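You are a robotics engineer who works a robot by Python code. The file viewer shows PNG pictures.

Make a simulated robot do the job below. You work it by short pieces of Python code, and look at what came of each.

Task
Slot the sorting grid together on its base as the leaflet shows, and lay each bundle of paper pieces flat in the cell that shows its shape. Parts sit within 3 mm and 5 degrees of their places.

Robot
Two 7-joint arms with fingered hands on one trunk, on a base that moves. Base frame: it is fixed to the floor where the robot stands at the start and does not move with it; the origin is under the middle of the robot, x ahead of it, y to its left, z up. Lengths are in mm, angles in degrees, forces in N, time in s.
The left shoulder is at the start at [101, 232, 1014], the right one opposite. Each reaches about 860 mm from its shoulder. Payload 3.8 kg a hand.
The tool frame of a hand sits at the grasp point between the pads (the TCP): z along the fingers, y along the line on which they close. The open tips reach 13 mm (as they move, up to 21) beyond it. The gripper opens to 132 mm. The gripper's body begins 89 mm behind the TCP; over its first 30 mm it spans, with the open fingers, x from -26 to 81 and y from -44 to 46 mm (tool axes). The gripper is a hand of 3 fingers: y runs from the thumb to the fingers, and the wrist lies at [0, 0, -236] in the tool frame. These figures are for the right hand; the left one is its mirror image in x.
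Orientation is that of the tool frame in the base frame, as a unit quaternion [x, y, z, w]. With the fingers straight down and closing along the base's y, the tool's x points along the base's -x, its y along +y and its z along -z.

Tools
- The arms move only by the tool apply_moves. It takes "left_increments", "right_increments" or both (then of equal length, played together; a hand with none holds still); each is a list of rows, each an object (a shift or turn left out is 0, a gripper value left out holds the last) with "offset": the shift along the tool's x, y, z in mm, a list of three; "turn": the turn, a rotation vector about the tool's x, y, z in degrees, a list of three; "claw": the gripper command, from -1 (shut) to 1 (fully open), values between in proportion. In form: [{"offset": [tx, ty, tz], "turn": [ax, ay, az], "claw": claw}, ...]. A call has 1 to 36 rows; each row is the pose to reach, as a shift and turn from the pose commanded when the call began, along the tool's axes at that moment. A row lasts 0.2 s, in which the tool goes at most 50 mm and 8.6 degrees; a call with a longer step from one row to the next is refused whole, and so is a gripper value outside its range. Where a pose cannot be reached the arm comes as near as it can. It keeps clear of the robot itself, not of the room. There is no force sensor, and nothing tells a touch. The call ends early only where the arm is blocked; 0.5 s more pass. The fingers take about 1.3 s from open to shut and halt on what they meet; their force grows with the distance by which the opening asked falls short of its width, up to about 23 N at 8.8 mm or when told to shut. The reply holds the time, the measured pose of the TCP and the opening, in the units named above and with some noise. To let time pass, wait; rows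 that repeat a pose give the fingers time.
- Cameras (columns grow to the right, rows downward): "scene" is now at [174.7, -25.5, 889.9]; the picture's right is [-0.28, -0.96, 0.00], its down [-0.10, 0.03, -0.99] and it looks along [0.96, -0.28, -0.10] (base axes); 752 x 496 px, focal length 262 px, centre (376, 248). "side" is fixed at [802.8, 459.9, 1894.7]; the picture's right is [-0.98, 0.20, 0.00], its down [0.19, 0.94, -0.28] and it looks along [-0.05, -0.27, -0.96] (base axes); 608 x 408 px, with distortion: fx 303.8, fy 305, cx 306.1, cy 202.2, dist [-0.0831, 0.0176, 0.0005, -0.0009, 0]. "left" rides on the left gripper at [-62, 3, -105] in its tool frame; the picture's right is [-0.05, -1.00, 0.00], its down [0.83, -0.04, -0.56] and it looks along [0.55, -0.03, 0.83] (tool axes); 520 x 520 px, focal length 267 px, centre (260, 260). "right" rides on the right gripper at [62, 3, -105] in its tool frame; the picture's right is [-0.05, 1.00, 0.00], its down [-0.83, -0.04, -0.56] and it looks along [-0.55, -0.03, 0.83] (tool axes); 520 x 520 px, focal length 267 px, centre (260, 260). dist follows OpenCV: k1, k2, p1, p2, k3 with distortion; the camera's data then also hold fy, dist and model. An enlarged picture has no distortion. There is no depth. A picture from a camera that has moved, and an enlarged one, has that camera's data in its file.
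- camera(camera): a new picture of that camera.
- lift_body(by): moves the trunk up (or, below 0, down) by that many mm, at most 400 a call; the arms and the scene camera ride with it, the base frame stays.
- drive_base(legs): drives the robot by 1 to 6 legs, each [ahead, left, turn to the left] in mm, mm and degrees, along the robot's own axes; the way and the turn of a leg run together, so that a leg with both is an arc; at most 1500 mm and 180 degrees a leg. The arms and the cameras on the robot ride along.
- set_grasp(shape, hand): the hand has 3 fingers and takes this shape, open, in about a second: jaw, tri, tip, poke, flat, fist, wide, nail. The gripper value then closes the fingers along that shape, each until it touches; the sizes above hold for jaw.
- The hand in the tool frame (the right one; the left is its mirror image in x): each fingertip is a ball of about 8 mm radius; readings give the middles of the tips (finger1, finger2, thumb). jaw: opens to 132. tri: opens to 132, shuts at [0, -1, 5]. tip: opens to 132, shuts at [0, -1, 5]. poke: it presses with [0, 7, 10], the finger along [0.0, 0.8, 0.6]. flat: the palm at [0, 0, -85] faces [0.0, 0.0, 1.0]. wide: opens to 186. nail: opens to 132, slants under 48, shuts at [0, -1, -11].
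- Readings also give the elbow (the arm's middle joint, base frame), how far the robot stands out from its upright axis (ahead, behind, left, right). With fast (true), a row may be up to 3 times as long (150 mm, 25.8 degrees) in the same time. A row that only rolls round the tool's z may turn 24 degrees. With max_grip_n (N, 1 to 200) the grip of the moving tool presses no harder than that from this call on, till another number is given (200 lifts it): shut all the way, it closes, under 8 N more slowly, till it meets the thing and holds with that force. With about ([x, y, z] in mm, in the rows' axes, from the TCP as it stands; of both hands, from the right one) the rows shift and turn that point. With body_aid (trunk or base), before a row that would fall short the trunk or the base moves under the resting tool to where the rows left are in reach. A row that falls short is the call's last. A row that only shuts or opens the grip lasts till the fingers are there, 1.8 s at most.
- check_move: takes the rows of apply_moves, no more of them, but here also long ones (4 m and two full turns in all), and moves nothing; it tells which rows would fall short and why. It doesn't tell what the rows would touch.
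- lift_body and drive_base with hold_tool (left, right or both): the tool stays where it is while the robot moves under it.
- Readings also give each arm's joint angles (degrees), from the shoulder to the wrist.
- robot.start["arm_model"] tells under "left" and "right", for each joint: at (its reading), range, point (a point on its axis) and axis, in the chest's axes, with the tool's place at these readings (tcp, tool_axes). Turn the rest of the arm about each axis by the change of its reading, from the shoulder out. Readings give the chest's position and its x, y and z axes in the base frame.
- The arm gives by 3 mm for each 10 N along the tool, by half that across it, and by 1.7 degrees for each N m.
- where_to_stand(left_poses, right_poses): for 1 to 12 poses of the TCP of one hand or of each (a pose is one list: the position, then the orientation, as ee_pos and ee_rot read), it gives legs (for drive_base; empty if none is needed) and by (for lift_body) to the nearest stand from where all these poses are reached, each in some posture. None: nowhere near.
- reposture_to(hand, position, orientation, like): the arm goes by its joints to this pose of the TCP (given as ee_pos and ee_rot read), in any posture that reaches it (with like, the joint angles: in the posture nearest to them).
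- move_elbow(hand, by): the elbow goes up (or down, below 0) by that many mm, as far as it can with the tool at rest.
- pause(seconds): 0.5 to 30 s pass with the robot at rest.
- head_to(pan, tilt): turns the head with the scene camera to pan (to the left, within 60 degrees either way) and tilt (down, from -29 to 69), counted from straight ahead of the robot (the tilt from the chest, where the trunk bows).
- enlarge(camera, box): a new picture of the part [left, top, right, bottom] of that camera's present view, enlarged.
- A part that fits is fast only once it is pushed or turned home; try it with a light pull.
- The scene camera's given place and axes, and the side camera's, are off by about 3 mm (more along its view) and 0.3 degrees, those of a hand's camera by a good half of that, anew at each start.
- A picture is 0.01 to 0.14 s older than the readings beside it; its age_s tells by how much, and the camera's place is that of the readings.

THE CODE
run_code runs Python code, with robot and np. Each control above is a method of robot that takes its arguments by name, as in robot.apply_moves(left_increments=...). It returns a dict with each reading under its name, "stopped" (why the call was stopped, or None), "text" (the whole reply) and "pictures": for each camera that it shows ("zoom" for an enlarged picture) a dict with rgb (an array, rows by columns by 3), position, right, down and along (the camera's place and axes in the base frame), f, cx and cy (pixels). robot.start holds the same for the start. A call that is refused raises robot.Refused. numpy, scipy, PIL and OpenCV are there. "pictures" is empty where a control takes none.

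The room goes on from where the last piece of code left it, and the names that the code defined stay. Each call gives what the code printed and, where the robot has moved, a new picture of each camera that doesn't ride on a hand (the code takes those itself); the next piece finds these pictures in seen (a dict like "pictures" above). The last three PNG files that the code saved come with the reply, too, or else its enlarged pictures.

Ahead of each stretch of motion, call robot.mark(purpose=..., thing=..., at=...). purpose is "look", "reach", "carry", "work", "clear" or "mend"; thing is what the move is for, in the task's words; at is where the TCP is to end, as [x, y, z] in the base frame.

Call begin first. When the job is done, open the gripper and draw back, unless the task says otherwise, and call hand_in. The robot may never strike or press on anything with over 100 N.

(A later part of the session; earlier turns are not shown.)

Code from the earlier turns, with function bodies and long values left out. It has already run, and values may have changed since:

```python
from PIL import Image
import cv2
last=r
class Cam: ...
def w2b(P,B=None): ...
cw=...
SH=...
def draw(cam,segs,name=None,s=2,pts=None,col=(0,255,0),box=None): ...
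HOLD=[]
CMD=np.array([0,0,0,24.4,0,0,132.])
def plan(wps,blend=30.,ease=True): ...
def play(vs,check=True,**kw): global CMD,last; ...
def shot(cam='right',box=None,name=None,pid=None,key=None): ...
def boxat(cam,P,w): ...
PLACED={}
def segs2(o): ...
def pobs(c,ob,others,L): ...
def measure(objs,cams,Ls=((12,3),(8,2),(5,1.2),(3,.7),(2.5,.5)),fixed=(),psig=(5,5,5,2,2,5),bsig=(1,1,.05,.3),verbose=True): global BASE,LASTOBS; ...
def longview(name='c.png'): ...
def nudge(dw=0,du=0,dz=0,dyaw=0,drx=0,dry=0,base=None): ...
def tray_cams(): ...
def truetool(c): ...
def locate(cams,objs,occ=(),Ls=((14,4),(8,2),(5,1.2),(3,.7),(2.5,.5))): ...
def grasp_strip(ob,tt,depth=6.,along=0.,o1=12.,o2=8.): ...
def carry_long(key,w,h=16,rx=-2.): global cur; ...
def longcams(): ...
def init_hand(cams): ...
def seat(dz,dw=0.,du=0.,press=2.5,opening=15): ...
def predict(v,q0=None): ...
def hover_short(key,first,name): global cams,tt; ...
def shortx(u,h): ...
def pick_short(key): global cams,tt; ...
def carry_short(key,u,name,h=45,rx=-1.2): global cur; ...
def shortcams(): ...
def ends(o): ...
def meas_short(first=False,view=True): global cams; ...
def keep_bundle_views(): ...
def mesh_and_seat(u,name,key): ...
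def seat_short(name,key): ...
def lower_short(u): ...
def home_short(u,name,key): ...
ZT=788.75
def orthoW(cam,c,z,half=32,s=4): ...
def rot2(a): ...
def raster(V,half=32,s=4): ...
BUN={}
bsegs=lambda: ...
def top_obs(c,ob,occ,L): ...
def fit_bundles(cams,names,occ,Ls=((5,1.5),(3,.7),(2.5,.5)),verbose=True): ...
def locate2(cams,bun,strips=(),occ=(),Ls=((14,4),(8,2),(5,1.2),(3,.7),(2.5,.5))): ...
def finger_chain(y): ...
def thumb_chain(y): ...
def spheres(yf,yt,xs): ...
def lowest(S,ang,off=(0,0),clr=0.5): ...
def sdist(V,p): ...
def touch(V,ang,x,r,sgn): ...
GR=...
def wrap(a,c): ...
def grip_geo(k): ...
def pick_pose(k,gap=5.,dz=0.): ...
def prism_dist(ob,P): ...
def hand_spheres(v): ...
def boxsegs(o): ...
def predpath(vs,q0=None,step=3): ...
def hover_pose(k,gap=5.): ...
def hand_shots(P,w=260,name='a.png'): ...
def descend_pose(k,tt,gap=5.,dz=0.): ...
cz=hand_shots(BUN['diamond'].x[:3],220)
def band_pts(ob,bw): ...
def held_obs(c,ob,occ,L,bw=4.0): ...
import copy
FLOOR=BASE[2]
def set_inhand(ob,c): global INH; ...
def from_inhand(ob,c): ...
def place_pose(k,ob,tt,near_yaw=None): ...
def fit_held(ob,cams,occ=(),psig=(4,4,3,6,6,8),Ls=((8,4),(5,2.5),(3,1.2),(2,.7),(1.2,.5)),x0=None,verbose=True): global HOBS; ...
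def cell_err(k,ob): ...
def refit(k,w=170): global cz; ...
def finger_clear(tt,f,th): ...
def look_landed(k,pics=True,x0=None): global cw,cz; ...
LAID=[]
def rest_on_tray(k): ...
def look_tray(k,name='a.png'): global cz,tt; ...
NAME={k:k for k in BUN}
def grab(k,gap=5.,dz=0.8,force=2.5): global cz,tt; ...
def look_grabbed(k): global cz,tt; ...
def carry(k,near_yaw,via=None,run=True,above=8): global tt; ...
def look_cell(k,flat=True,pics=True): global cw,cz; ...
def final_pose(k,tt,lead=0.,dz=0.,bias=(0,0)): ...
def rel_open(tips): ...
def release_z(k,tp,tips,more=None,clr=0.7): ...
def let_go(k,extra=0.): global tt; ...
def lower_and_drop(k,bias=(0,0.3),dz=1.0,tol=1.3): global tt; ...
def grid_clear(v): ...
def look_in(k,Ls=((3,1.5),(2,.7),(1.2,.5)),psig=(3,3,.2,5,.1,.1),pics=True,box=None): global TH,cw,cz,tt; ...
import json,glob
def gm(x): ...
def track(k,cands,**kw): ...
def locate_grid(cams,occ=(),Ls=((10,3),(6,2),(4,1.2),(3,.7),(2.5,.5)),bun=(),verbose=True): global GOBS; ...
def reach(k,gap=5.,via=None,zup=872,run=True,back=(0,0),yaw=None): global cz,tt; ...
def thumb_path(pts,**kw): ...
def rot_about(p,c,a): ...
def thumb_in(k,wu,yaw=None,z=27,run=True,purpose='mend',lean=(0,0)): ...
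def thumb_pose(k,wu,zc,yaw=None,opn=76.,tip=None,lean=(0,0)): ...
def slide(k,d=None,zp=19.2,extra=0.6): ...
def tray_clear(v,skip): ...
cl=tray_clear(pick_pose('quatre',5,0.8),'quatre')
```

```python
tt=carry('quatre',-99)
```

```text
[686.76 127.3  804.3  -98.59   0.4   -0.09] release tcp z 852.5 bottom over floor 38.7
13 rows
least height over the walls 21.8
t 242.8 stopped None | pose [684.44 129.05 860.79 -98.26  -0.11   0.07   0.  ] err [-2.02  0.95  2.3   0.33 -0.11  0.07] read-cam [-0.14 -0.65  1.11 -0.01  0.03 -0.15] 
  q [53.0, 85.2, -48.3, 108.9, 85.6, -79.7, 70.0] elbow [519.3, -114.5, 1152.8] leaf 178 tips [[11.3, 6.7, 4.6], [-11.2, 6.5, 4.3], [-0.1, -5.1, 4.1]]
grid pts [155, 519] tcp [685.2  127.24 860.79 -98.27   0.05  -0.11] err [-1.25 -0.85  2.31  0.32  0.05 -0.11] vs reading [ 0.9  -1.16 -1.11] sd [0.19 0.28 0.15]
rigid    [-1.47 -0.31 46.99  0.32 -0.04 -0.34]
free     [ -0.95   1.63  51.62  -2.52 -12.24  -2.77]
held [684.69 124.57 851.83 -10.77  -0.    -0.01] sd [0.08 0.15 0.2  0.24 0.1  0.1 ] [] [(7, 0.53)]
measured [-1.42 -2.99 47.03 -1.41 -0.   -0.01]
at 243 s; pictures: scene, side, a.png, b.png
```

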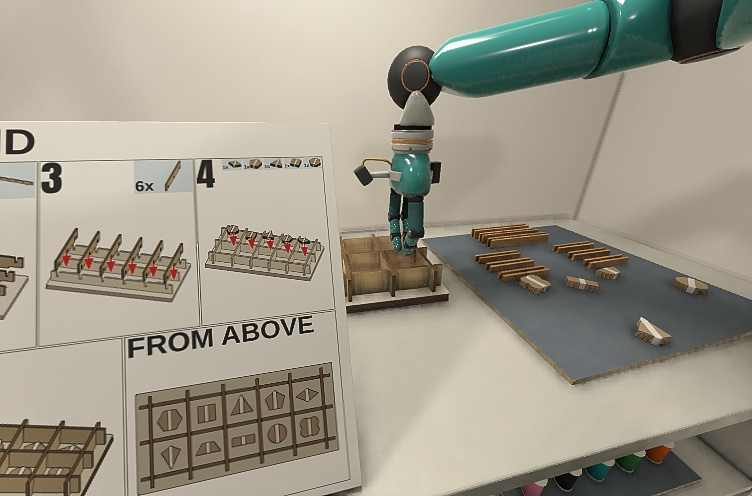

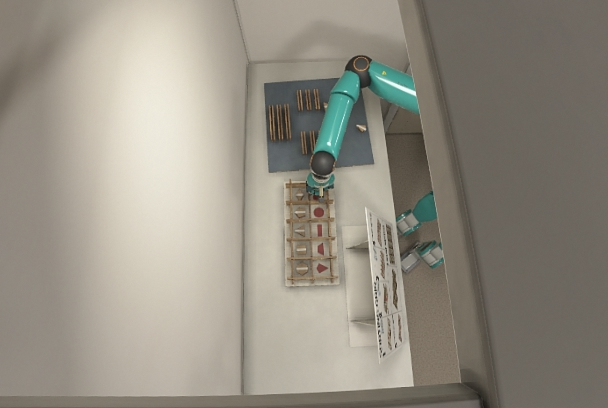

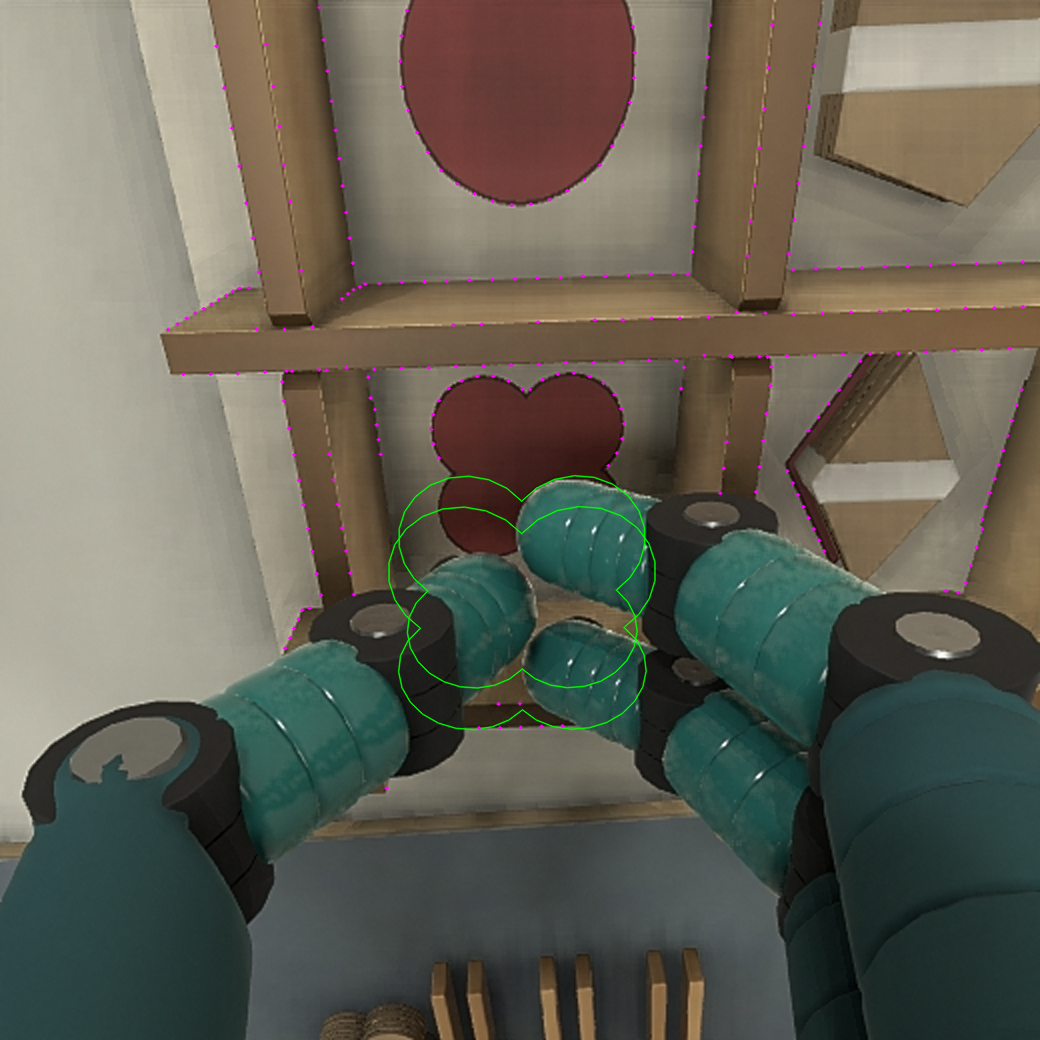

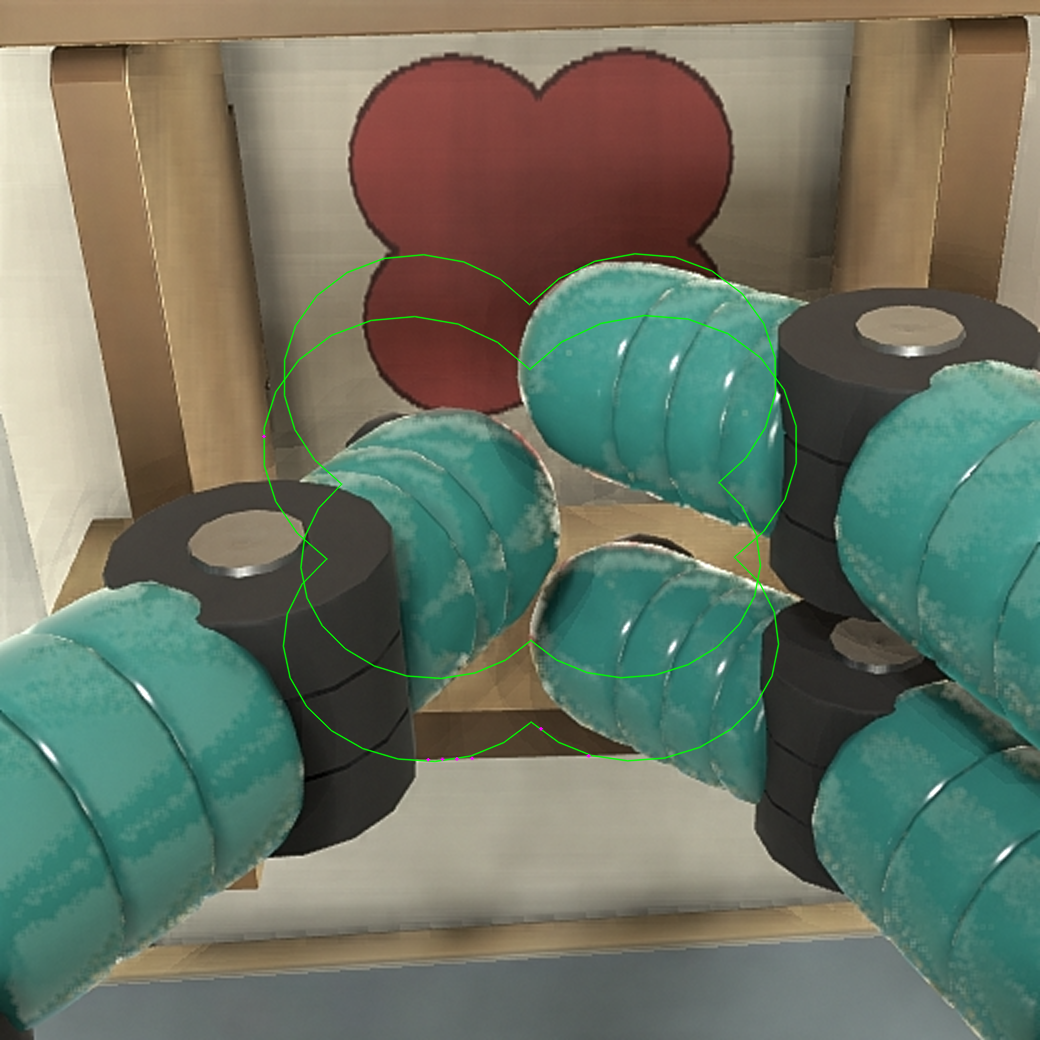

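```python
sc=shot('scene',[480,245,600,324],'a.png')
h2=shot('right',[150,330,320,500],'b.png'); h2.extra=cw.extra
sd=shot('side',[290,120,380,180],'c.png')
print(sc.onz(np.array([345,235.]),801))
```

```text
[589.88 -75.35 801.  ]
at 243 s; pictures: a.png, b.png, c.png
```

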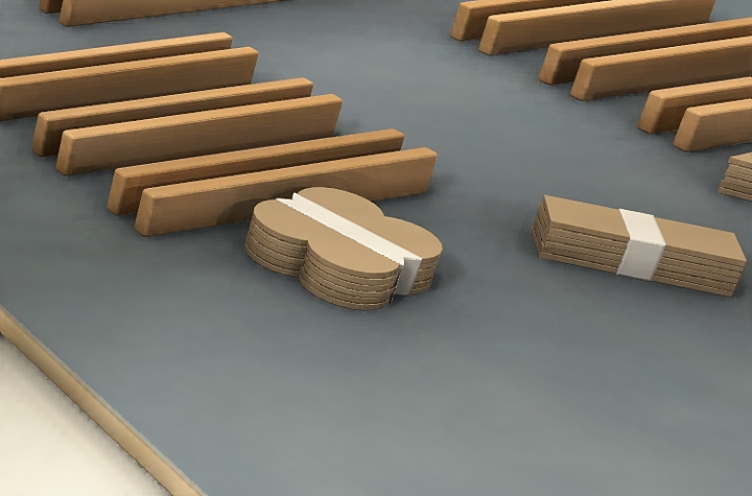

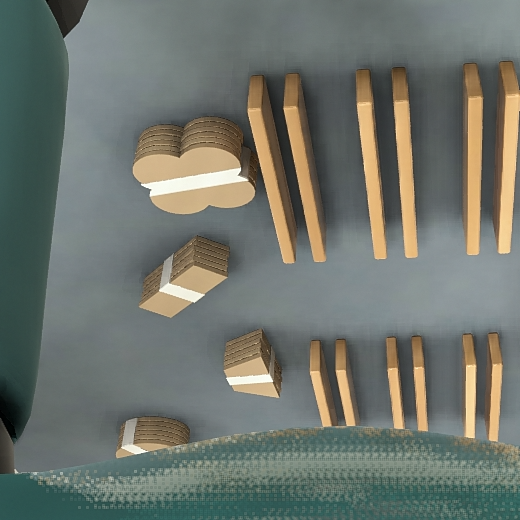

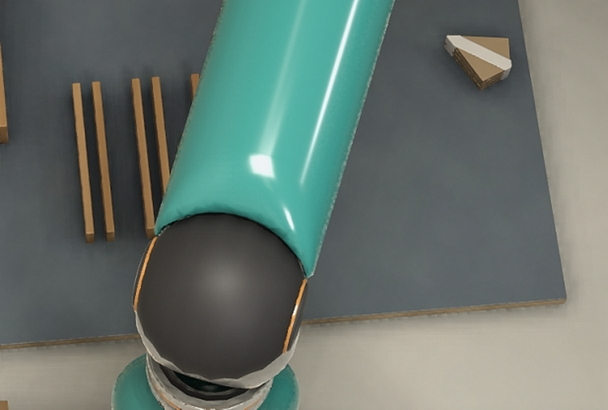

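```python
k='quatre'; ob=BUN[k]
p=h2.onz(np.array([194,183.]),801); a=h2.onz(np.array([147,189.]),801); b=h2.onz(np.array([240,176.]),801); print(p,np.degrees(np.arctan2(*(b-a)[[1,0]])))
ob.x=np.r_[p[:2],ZT+6.1,np.degrees(np.arctan2(*(b-a)[[1,0]])),0,0]
fit_held(ob,[h2],psig=(4,4,.1,6,.1,.1),Ls=((2,2),(1.5,1.2),(1,.7),(.7,.5)))
H=list(HOLD.values() if isinstance(HOLD,dict) else HOLD); print(type(HOLD),[(np.round(o.x,1).tolist(),np.abs(o.V).max(0),o.th) for o in H if np.linalg.norm(o.x[:2]-p[:2])<120])
draw(h2,ob.segs()+sum([o.segs() for o in H],[])+BUN['rect'].segs()+BUN['trapezoid'].segs(),'a.png',s=2,pts=HOBS[0])
# the diamond, from this side
o2=copy.deepcopy(BUN['diamond']); cd=shot('right',boxat('right',o2.x[:3],130)); cd.extra=cw.extra
o2.x[2]=FLOOR+6; fit_held(o2,[cd],occ=list(PLACED.values()),psig=(3,3,.1,5,.1,.1),Ls=((3,1.5),(2,.7),(1.2,.5))); print('diamond',cell_err('diamond',o2))
draw(cd,o2.segs(),'b.png',s=2,pts=HOBS[0]);
```

```text
[592.66 -79.44 801.  ] 2.6676299346430588
held [592.89 -78.76 794.85   3.69  -0.03   0.06] sd [0.09 0.17 0.1  0.28 0.08 0.09] [array([4.06, 0.2 ])] [(101, 0.09), (46, 0.27)]
<class 'list'> [([625.1, -90.5, 790.5, -6.6, 0.0, 0.0], array([54., 13.]), 19), ([660.8, -94.6, 790.5, -6.6, 0.0, 0.0], array([54., 13.]), 19), ([696.6, -98.8, 790.5, -6.6, 0.0, 0.0], array([54., 13.]), 19)]
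held [755.74 116.15 804.79 169.57  -0.08  -0.05] sd [0.05 0.05 0.09 0.11 0.09 0.1 ] [array([ 3.96, -0.1 ])] [(58, 0.13), (26, 0.75)]
diamond [ 2.06  0.25 -0.   -1.08 -0.08 -0.05]
at 243 s; pictures: a.png, b.png
```

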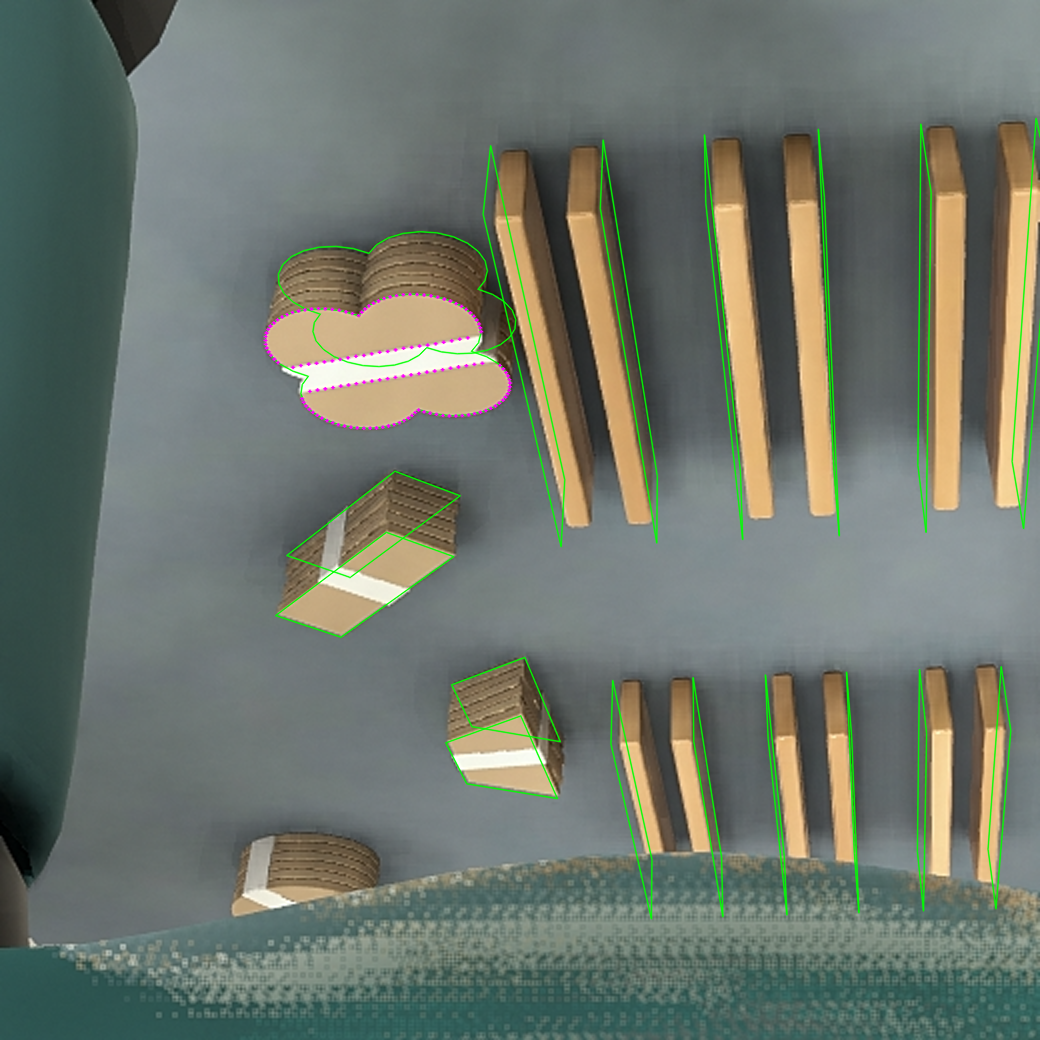

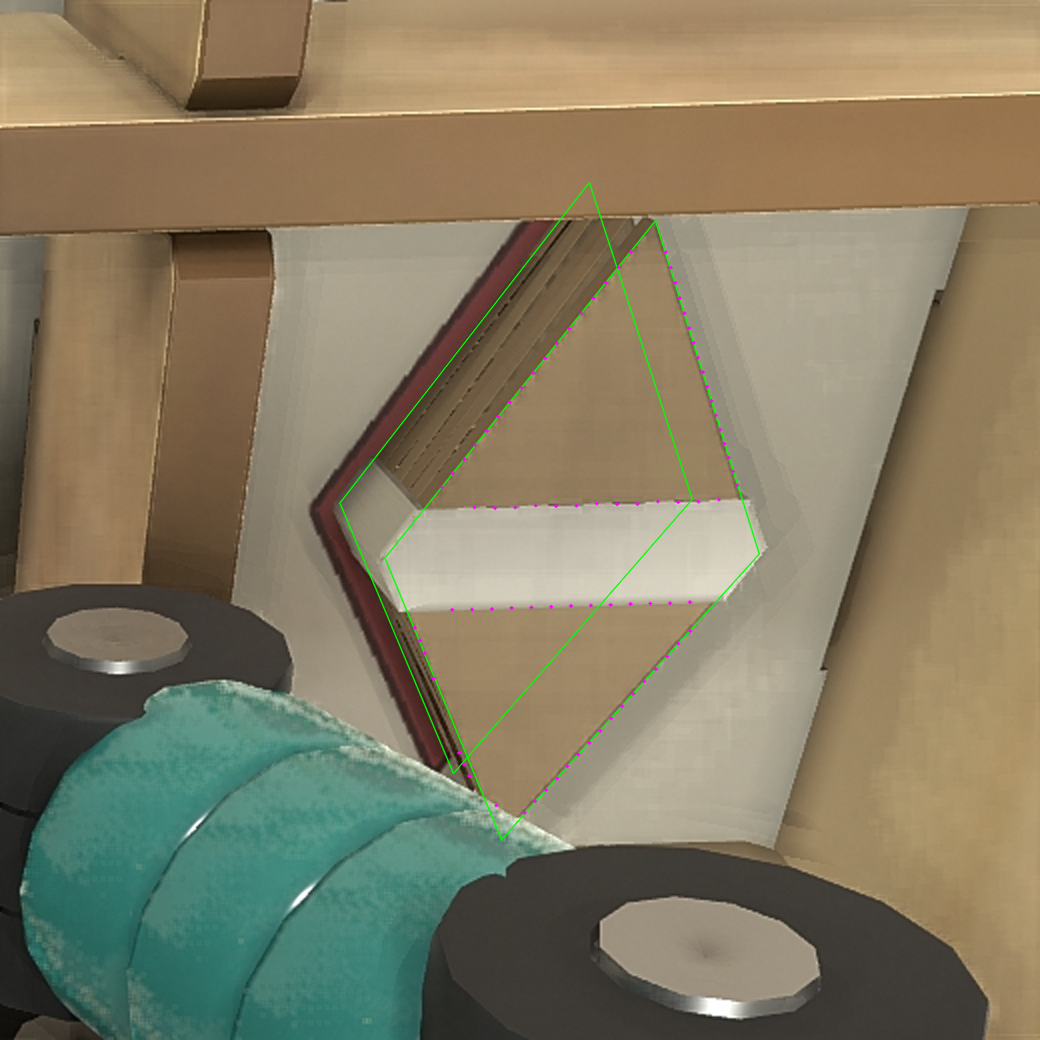

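```python
def grip_geo(k):
    ang=GR[k][0]; V=SH[k]
    if k=='quatre': V=cv2.convexHull(V.astype(np.float32),clockwise=False)[:,0].astype(float)
    a=touch(V,ang,12,8,1); c=touch(V,ang,-12,8,1); b=touch(V,ang,0,9,-1)
    yf=(a[0]+c[0])/2; h=(yf+b[0]-1)/2
    return h,yf-h
GR['quatre']=(90,False); print(grip_geo('quatre'),pick_pose('quatre'),tray_clear(pick_pose('quatre',5,0.2),'quatre'))
hv=hover_pose('quatre'); up=CMD.copy(); up[2]=868; w2=hv.copy(); w2[2]=866
vs=plan([(up,20,10),(w2,47,40),(hv,22)]); print(len(vs),hv); predpath(vs)
robot.mark(purpose='mend',thing='quatrefoil bundle of paper pieces',at=pick_pose('quatre')[:3].round(1).tolist())
r=play(vs); tt=look_tray('quatre'); print(pick_pose('quatre'))
```

```text
(np.float64(27.318464739915115), np.float64(-0.16840507209660416)) [592.9  -78.93 802.65   3.69   0.     0.    48.64] {'circle': 195.2, 'trapezoid': 89.4, 'rect': 20.6, 'kite': 117.2, 'rails': 8.6}
16 [592.6  -78.13 822.     3.69   0.     0.    48.64]
0 [685. 125. 868. -97.] q [ 53.  86. -48. 109.  87. -80.  68.] e 0.0 elb [ 518. -117. 1158.] [np.float64(344.0), np.float64(183.0), np.float64(174.0)]
3 [665.  82. 868. -76.] q [ 47.  96. -48. 114.  90. -73.  43.] e 0.0 elb [ 488. -143. 1192.] [np.float64(357.0), np.float64(210.0), np.float64(202.0)]
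6 [643.  33. 867. -51.] q [ 41. 106. -50. 117.  95. -63.  13.] e 0.0 elb [ 455. -158. 1237.] [np.float64(362.0), np.float64(247.0), np.float64(240.0)]
9 [621. -16. 867. -27.] q [ 37. 116. -55. 119. 100. -52. -19.] e 0.0 elb [ 427. -159. 1280.] [np.float64(363.0), np.float64(290.0), np.float64(284.0)]
12 [599. -64. 866.  -3.] q [ 36. 123. -64. 119. 106. -44. -54.] e 0.0 elb [ 405. -155. 1311.] [np.float64(363.0), np.float64(335.0), np.float64(330.0)]
15 [593. -78. 822.   4.] q [ 34. 118. -68. 117. 101. -39. -60.] e 0.0 elb [ 419. -160. 1287.] [np.float64(364.0), np.float64(344.0), np.float64(344.0)]
t 246.5 stopped None | pose [590.9  -79.62 825.51   3.64   0.04  -0.03  48.1 ] err [-1.7  -1.49  3.51 -0.05  0.04 -0.03] read-cam [ 0.7   1.62 -1.41 -0.09 -0.16  0.03] 
  q [29.8, 119.1, -64.3, 116.7, 102.2, -37.9, -60.3] elbow [416.1, -155.6, 1289.4] leaf 345 tips [[11.8, 32.4, 5.5], [-11.6, 31.8, 4.9], [0.2, -33.0, 3.6]]
located 112 pts; tcp [592.27 -79.2  824.73   3.62   0.18   0.1 ] err [-0.34 -1.08  2.73 -0.07  0.18  0.1 ] vs reading [ 0.67 -1.2   0.63] sd [0.3  0.3  0.15]
held [592.86 -78.79 794.87   3.59  -0.03   0.06] sd [0.04 0.03 0.05 0.14 0.05 0.05] [array([3.96, 0.02])] [(100, 0.22), (46, 0.74)]
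refit by [-0.03 -0.02  0.02 -0.1 ]
[592.87 -78.95 802.65   3.59   0.     0.    48.64]
at 246 s; pictures: scene, side, a.png
```

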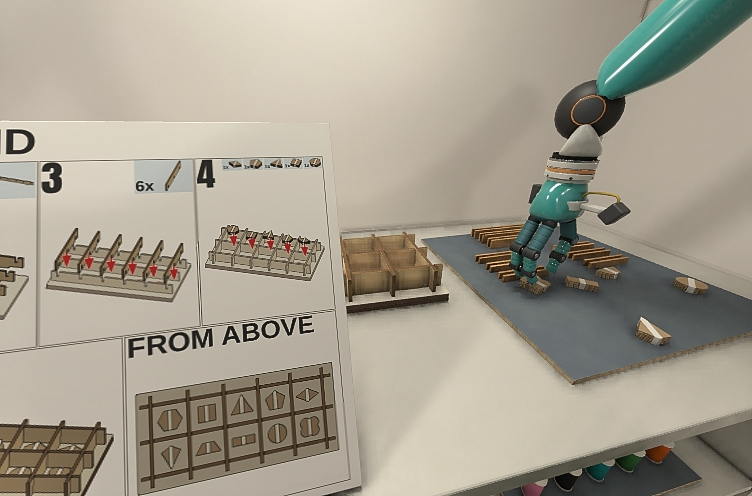

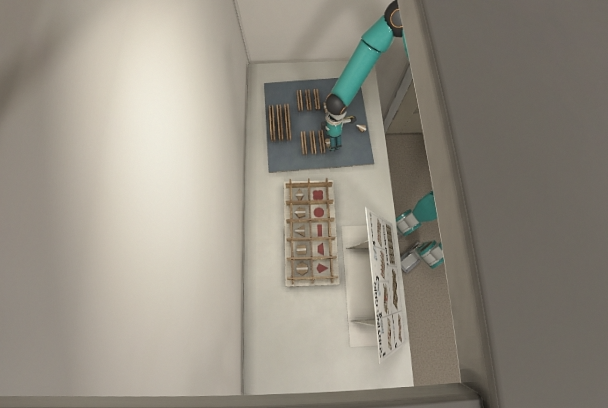

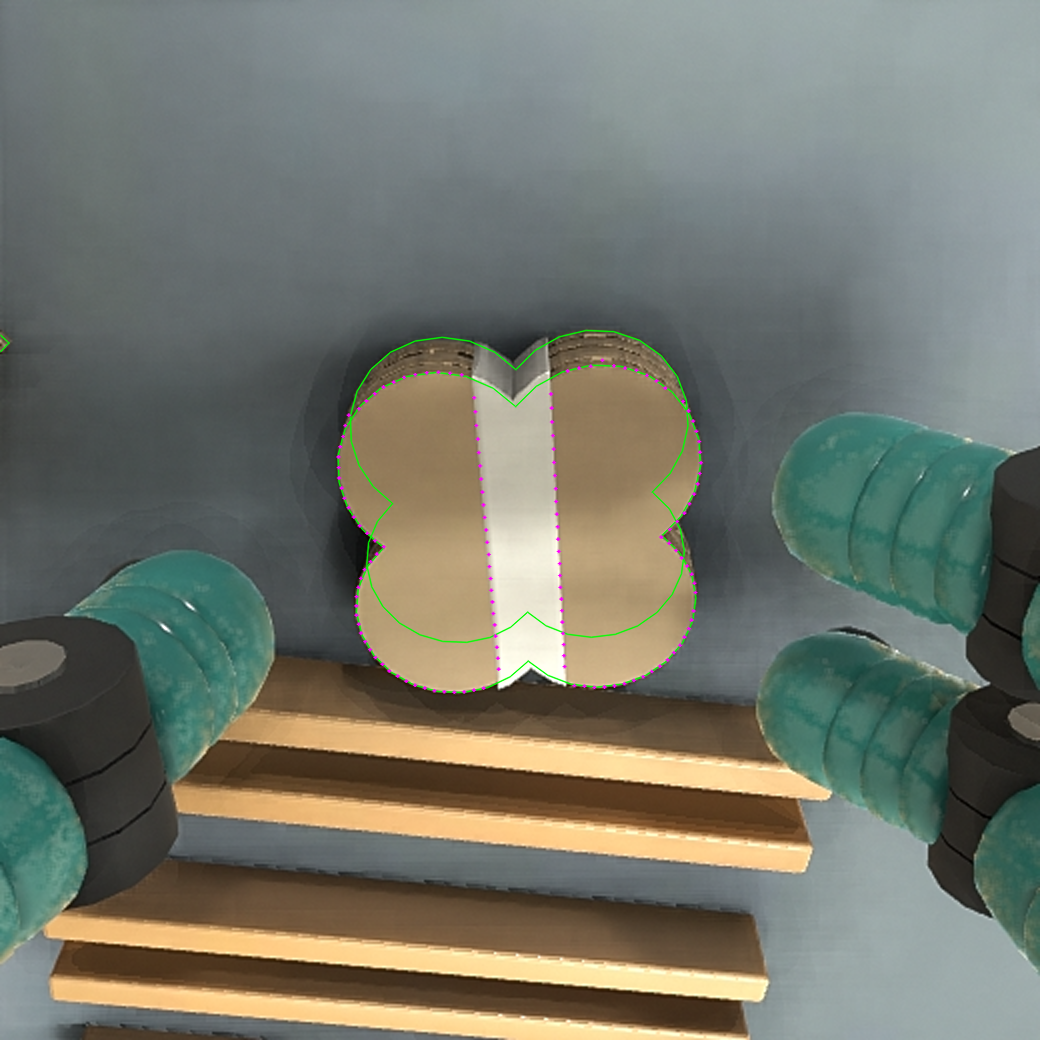

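```python
def band_vs_top(c,ob):
    o=copy.deepcopy(ob); ob_=held_obs(c,o,(),1.2); from scipy.optimize import least_squares
    def f(d):
        x=o.x+np.r_[d[0],d[1],0,d[2],0,0]; R,t=o.RT(x); return np.sum((c.proj(ob_['Pl']@R.T+t)-ob_['m'])*ob_['n'],1)
    d=least_squares(f,[0,0,0],loss='soft_l1',f_scale=.4).x; o.x=o.x+np.r_[d[0],d[1],0,d[2],0,0]; R,t=o.RT()
    P=(np.array([c.onz(m,o.x[2]+6.3) for m in ob_['mb']])-t)@R; out=[]
    for s in (-1,1):
        i=ob_['B'][:,3]==s; a,b=np.polyfit(P[i,0],P[i,1],1); out.append((round(np.degrees(a),2),round(b,2)))
    return out
print('now',band_vs_top(cz,BUN['quatre']))
best=None
for f in sorted(glob.glob('pics/*_zoom.json')):
    j=json.load(open(f))
    if np.linalg.norm(np.array(j['position'])-[506,-154,929])<8: best=f; print(f,j['position'],j['f'])
j=json.load(open(best)); j={a:(np.array(b) if isinstance(b,list) else b) for a,b in j.items()}; j['rgb']=np.array(Image.open(best.replace('.json','.png')).convert('RGB'))
co=Cam(j,'right','old'); co.extra=np.zeros(6); o=copy.deepcopy(BUN['quatre']); o.x=np.array([518.7,-215.0,795,11.7,0,0.]); fit_held(o,[co],psig=(3,3,2,3,.1,.1))
print('before',band_vs_top(co,o))
```

```text
now [(np.float64(1.64), np.float64(-3.9)), (np.float64(1.31), np.float64(4.0))]
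pics/978_zoom.json [509.9, -152.8, 928.9] 631.5
held [ 518.55 -214.82  794.87   11.67    0.01    0.03] sd [0.03 0.07 0.15 0.14 0.1  0.1 ] [array([3.89, 0.15])] [(102, 0.14), (46, 0.73)]
before [(np.float64(1.4), np.float64(-3.7)), (np.float64(1.46), np.float64(4.07))]
at 246 s; pictures: none, as the robot has not moved
```

```python
def grab(k,gap=5.,dz=0.0,force=3.5):
    global tt,cz
    v=descend_pose(k,tt,gap,dz); mid=v.copy(); mid[2]+=10
    r=play(plan([(mid,12,4),(v,6)]))
    if r is None: return
    tt=look_tray(k,'b.png'); e=pick_pose(k,gap,dz)[:3]-tt[:3]; print('short of the pick pose by',e)
    vc=CMD.copy(); vc[6]=0; vs=[vc]
    if e[2]<-0.7 or np.linalg.norm(e[:2])>1.8:
        v=CMD.copy(); v[:3]+=e; vc[:3]=v[:3]; vs=[v,vc]
    r=play(vs,max_grip_n=force)
    return look_grabbed(k)
tt=grab('quatre')
```

```text
t 247.4 stopped None | pose [594.48 -78.44 802.21   3.64   0.06  -0.13  48.6 ] err [ 1.27 -0.57  2.3  -0.02  0.06 -0.13] read-cam [-1.08  0.24  0.39 -0.09 -0.18  0.12] 
  q [28.7, 115.4, -64.3, 114.9, 98.5, -37.2, -57.8] elbow [428.4, -159.9, 1271.2] leaf 344 tips [[11.8, 32.4, 5.5], [-11.6, 31.8, 4.9], [0.2, -33.0, 3.6]]
located 107 pts; tcp [594.19 -78.54 802.1    3.71   0.12  -0.03] err [ 0.99 -0.66  2.18  0.04  0.12 -0.03] vs reading [ 0.79 -0.34 -0.5 ] sd [0.26 0.25 0.13]
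held [592.86 -78.79 794.87   3.63  -0.02   0.06] sd [0.04 0.03 0.05 0.13 0.05 0.05] [array([ 3.98, -0.01])] [(101, 0.21), (46, 0.92)]
refit by [-0.   -0.01 -0.    0.04]
short of the pick pose by [-1.32 -0.42  0.55]
t 248.5 stopped None | pose [594.51 -78.5  802.23   3.64   0.09  -0.14  36.6 ] err [ 1.3  -0.62  2.32 -0.02  0.09 -0.14] read-cam [-1.01  0.3   0.37 -0.09 -0.21  0.14] 
  q [28.7, 115.4, -64.3, 115.0, 98.4, -37.2, -57.7] elbow [428.4, -159.9, 1271.2] leaf 344 tips [[12.1, 27.1, 5.2], [-11.6, 26.7, 5.4], [-0.2, -26.3, 3.7]]
located 30 pts; tcp [594.04 -79.12 801.97   3.66   0.08  -0.11] err [ 0.83 -1.25  2.05 -0.    0.08 -0.11] vs reading [ 0.54 -0.92 -0.63] sd [0.34 0.34 0.4 ]
held [592.61 -78.64 794.9    3.89  -0.37  -0.15] sd [0.12 0.03 0.2  0.16 0.26 0.28] [array([3.98, 0.01])] [(72, 0.28), (46, 0.69)]
held [592.55 -78.62 794.99   4.04  -0.05   0.03] sd [0.07 0.03 0.12 0.13 0.09 0.09] [array([3.98, 0.03])] [(72, 0.39), (46, 0.58)]
moved by [-0.31  0.17  0.13  0.41]
at 249 s; pictures: scene, side, b.png, a.png
```

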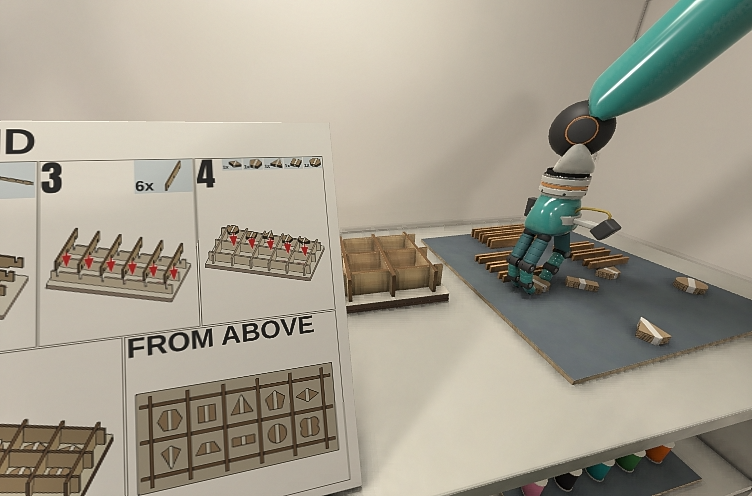

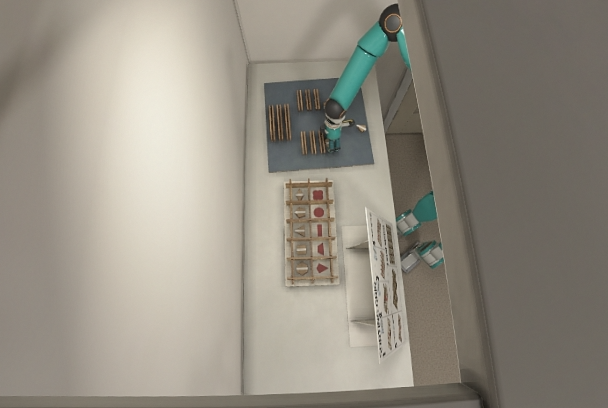

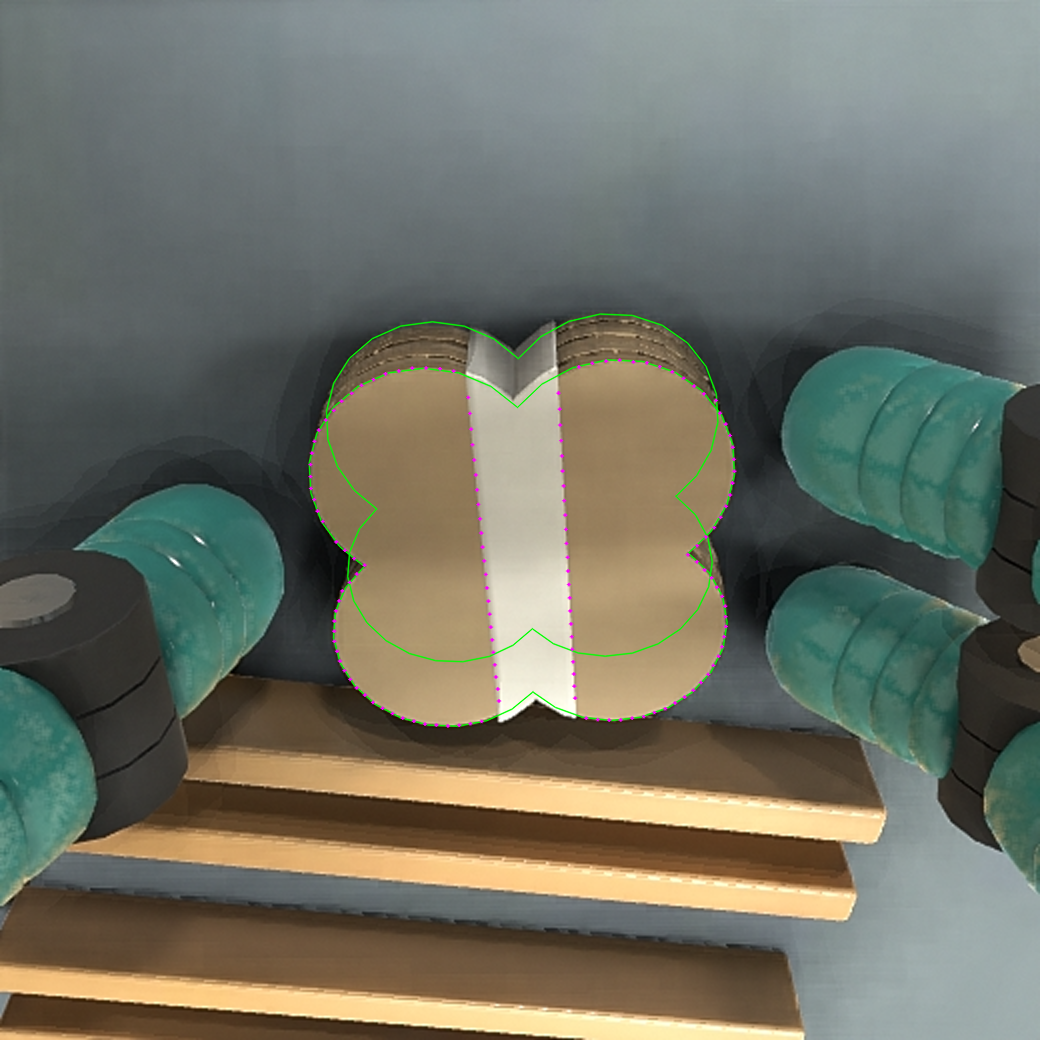

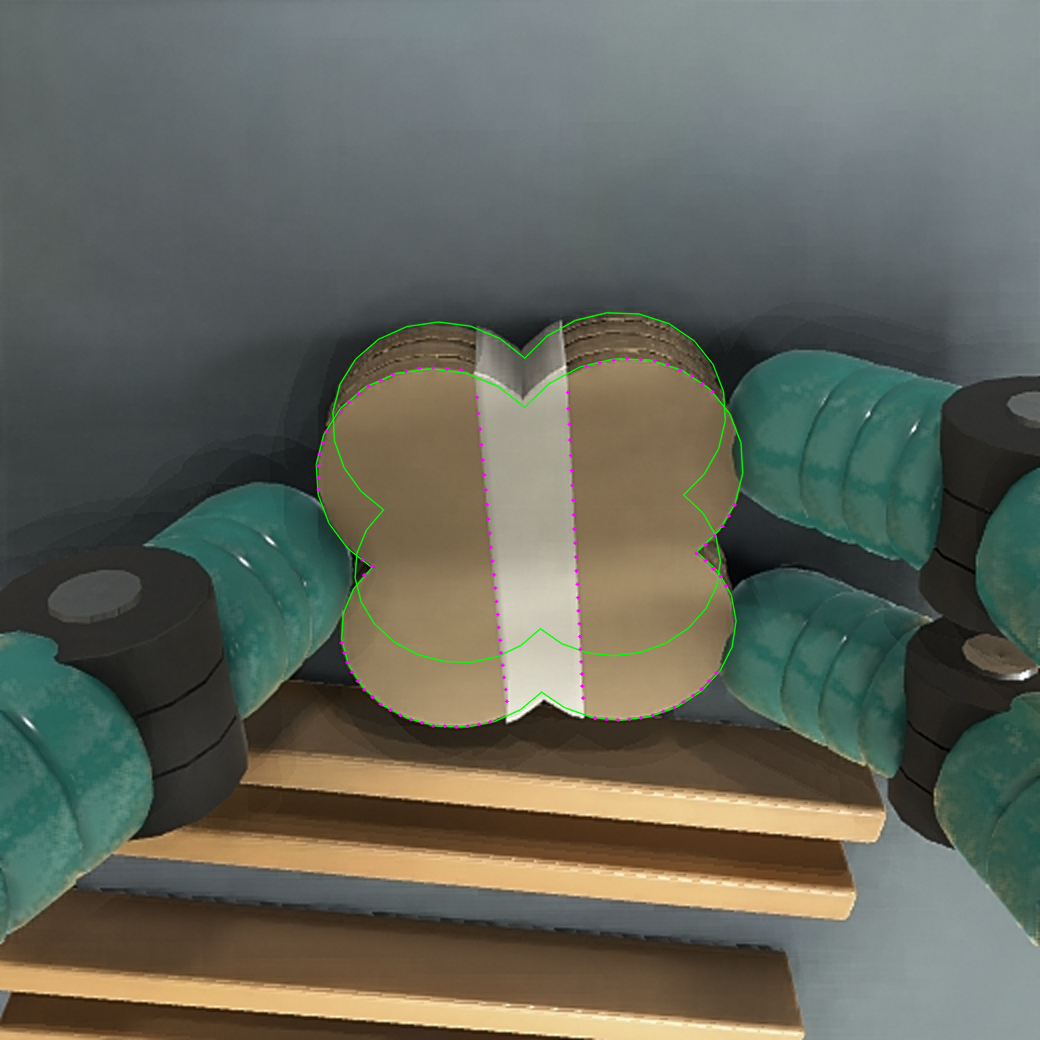

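```python
def carry(k,near_yaw,via=None,run=True,above=8,sp=38):
    global tt
    ob=BUN[k]; tp,o=place_pose(k,ob,tt,near_yaw); zr=release_z(k,tp,last['right_fingertips']); print(tp,'release tcp z',round(zr,1),'bottom over floor',round(zr-o[2]-6-FLOOR,1))
    up=CMD.copy(); up[2]=870
    ov=np.r_[tp[:2]-[-0.3,-0.9],zr+above-2,tp[3],0,0,0]; w2=ov.copy(); w2[2]=872
    vs=plan([(up,20,40)]+([(via,sp,100)] if via is not None else [])+[(w2,sp,25),(ov,12)]); print(len(vs),'rows')
    low=min([v[2]-14-838.7 for v in vs[:-1] if abs(w2b(v[:3])[0])<85+45 and abs(w2b(v[:3])[1])<190+45 and np.linalg.norm(v[:2]-ov[:2])>3]+[99]); print('least height over the walls',round(low,1))
    if not run: predpath(vs); return vs
    assert low>8
    robot.mark(purpose='carry',thing=NAME[k]+' bundle of paper pieces',at=np.r_[tp[:2],zr].round(1).tolist())
    r=play(vs)
    if r is None: return tt
    if r['right_grip_width']<5: print('EMPTY'); return tt
    tt=look_cell(k); return tt
tt=carry('quatre',-9,sp=32)
```

```text
[687.9  126.46 801.97  -9.75   0.08  -0.11] release tcp z 852.5 bottom over floor 40.7
12 rows
least height over the walls 18.6
t 251.3 stopped None | pose [688.05 127.47 861.56  -9.82   0.2   -0.07  35.  ] err [-0.15  0.11  3.06 -0.08  0.2  -0.07] read-cam [ 0.35  0.33 -0.66  0.07 -0.21 -0.05] 
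  q [52.9, 84.7, -48.1, 108.0, 85.5, -80.1, -19.1] elbow [522.2, -114.4, 1151.4] leaf 180 tips [[12.0, 26.2, 4.9], [-11.3, 26.6, 4.9], [-0.2, -26.3, 3.7]]
grid pts [144, 869] tcp [688.23 127.57 861.38  -9.81   0.14   0.06] err [ 0.02  0.21  2.88 -0.06  0.14  0.06] vs reading [-0.17 -0.23  0.48] sd [0.22 0.2  0.09]
rigid    [ 0.12  1.14 49.61 -0.06 -0.11  0.21]
free     [ 0.09  0.97 49.04 -0.06  0.64  0.43]
held [686.86 128.2  853.79  -9.69   0.09   0.13] sd [0.05 0.03 0.09 0.12 0.09 0.09] [array([ 3.99, -0.03])] [(75, 0.34), (46, 0.98)]
measured [ 0.14  0.94 48.99 -0.33  0.09  0.13]
at 251 s; pictures: scene, side, a.png, b.png
```

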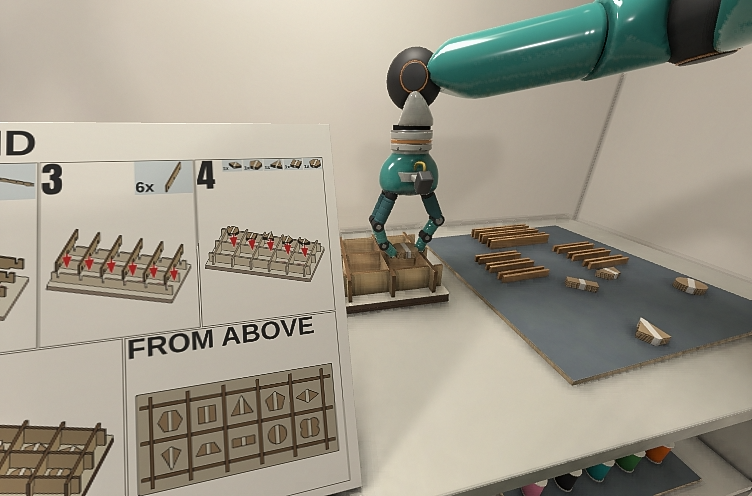

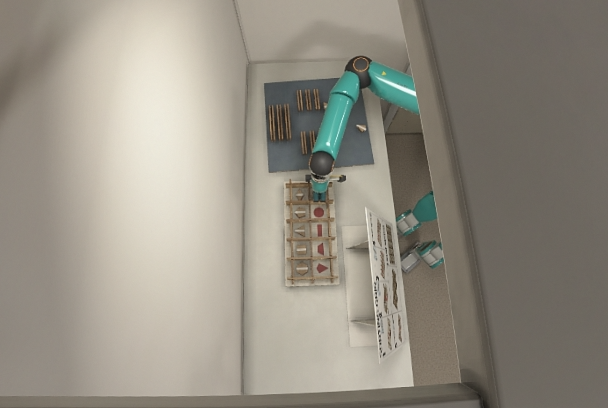

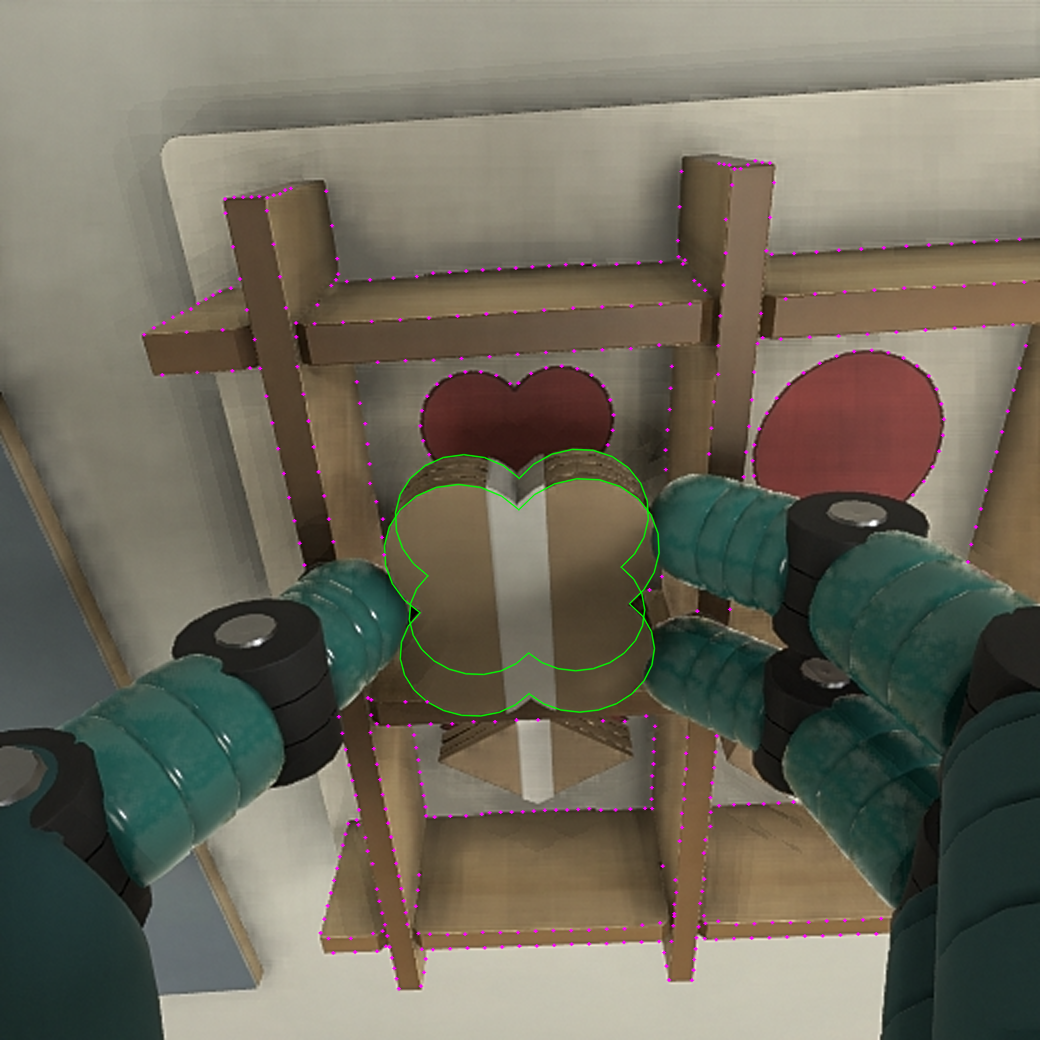

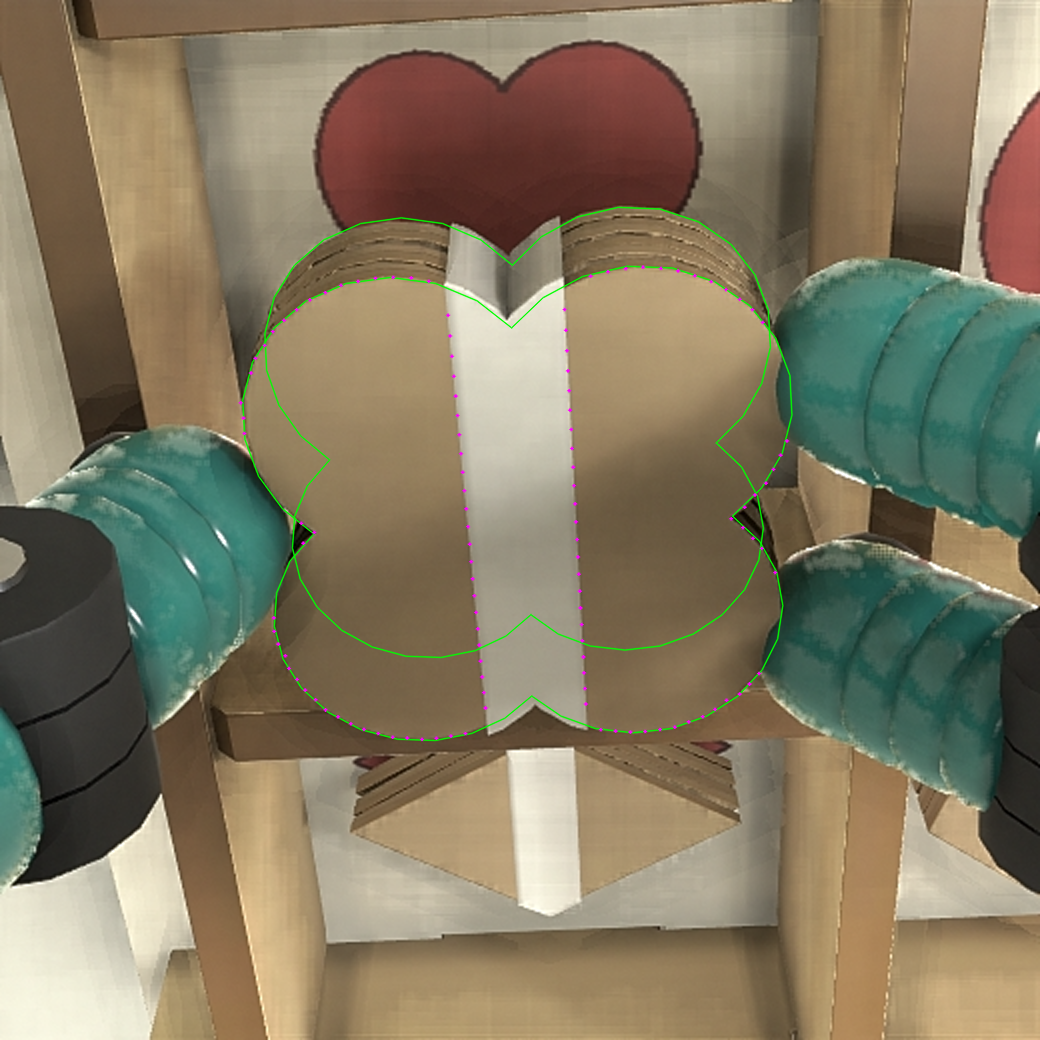

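```python
lower_and_drop('quatre',bias=(0,0.7),dz=1.3,tol=1.2)
```

```text
to [688.04 127.15 850.91  -9.42   0.     0.     0.  ] bottom over floor 41.4
t 252.2 stopped None | pose [688.55 126.14 853.73  -9.68   0.19  -0.05  35.  ] err [ 0.52 -1.01  2.82 -0.27  0.19 -0.05] read-cam [-1.25 -0.24 -1.33 -0.07 -0.21 -0.18] 
  q [52.2, 84.4, -48.4, 107.7, 84.7, -79.1, -19.3] elbow [520.4, -112.2, 1148.2] leaf 179 tips [[12.0, 26.2, 4.9], [-11.3, 26.6, 4.9], [-0.2, -26.3, 3.7]]
grid pts [128, 844] tcp [688.33 126.59 853.35  -9.76   0.22   0.03] err [ 0.3  -0.56  2.44 -0.34  0.22  0.03] vs reading [1.03 0.69 0.95] sd [0.24 0.19 0.09]
rigid    [ 0.41 -0.02 40.97 -0.28  0.02  0.09]
free     [ 0.34  0.02 41.07 -0.05  0.69  0.42]
held [687.05 127.19 845.62  -9.81   0.08   0.06] sd [0.05 0.03 0.09 0.11 0.09 0.09] [array([ 4.  , -0.02])] [(74, 0.24), (46, 1.13)]
measured [ 0.49 -0.03 40.83 -0.45  0.08  0.06]
clear at release [1.7, 1.7, 1.9] off aim [ 0.48 -0.73]
t 253.1 stopped None | pose [688.42 126.16 853.71  -9.68   0.18  -0.03  43.5 ] err [ 0.38 -0.99  2.8  -0.26  0.18 -0.03] read-cam [-1.22 -0.16 -1.41 -0.07 -0.2  -0.2 ] 
  q [52.2, 84.4, -48.4, 107.7, 84.7, -79.1, -19.3] elbow [520.4, -112.2, 1148.2] leaf 179 tips [[11.6, 30.3, 5.2], [-12.4, 30.7, 4.1], [0.3, -32.3, 4.9]]
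grid pts [106, 860] tcp [688.23 126.69 853.15  -9.77   0.25   0.  ] err [ 0.2  -0.47  2.24 -0.35  0.25  0.  ] vs reading [1.03 0.69 0.85] sd [0.24 0.2  0.09]
held [688.63 127.36 804.78  -7.69   0.01  -0.01] sd [0.06 0.03 0.13 0.13 0.1  0.1 ] [array([ 3.98, -0.07])] [(92, 0.49), (46, 0.58)]
LANDED quatre [ 2.02  0.4  -0.02  1.67  0.01 -0.01]
drift in tool x,y, yaw [-1.55  0.6   2.12] [[12.0, 26.2, 4.9], [-11.3, 26.6, 4.9], [-0.2, -26.3, 3.7]] -> [[11.6, 30.3, 5.2], [-12.4, 30.7, 4.1], [0.3, -32.3, 4.9]]
at 253 s; pictures: scene, side, a.png, b.png
```

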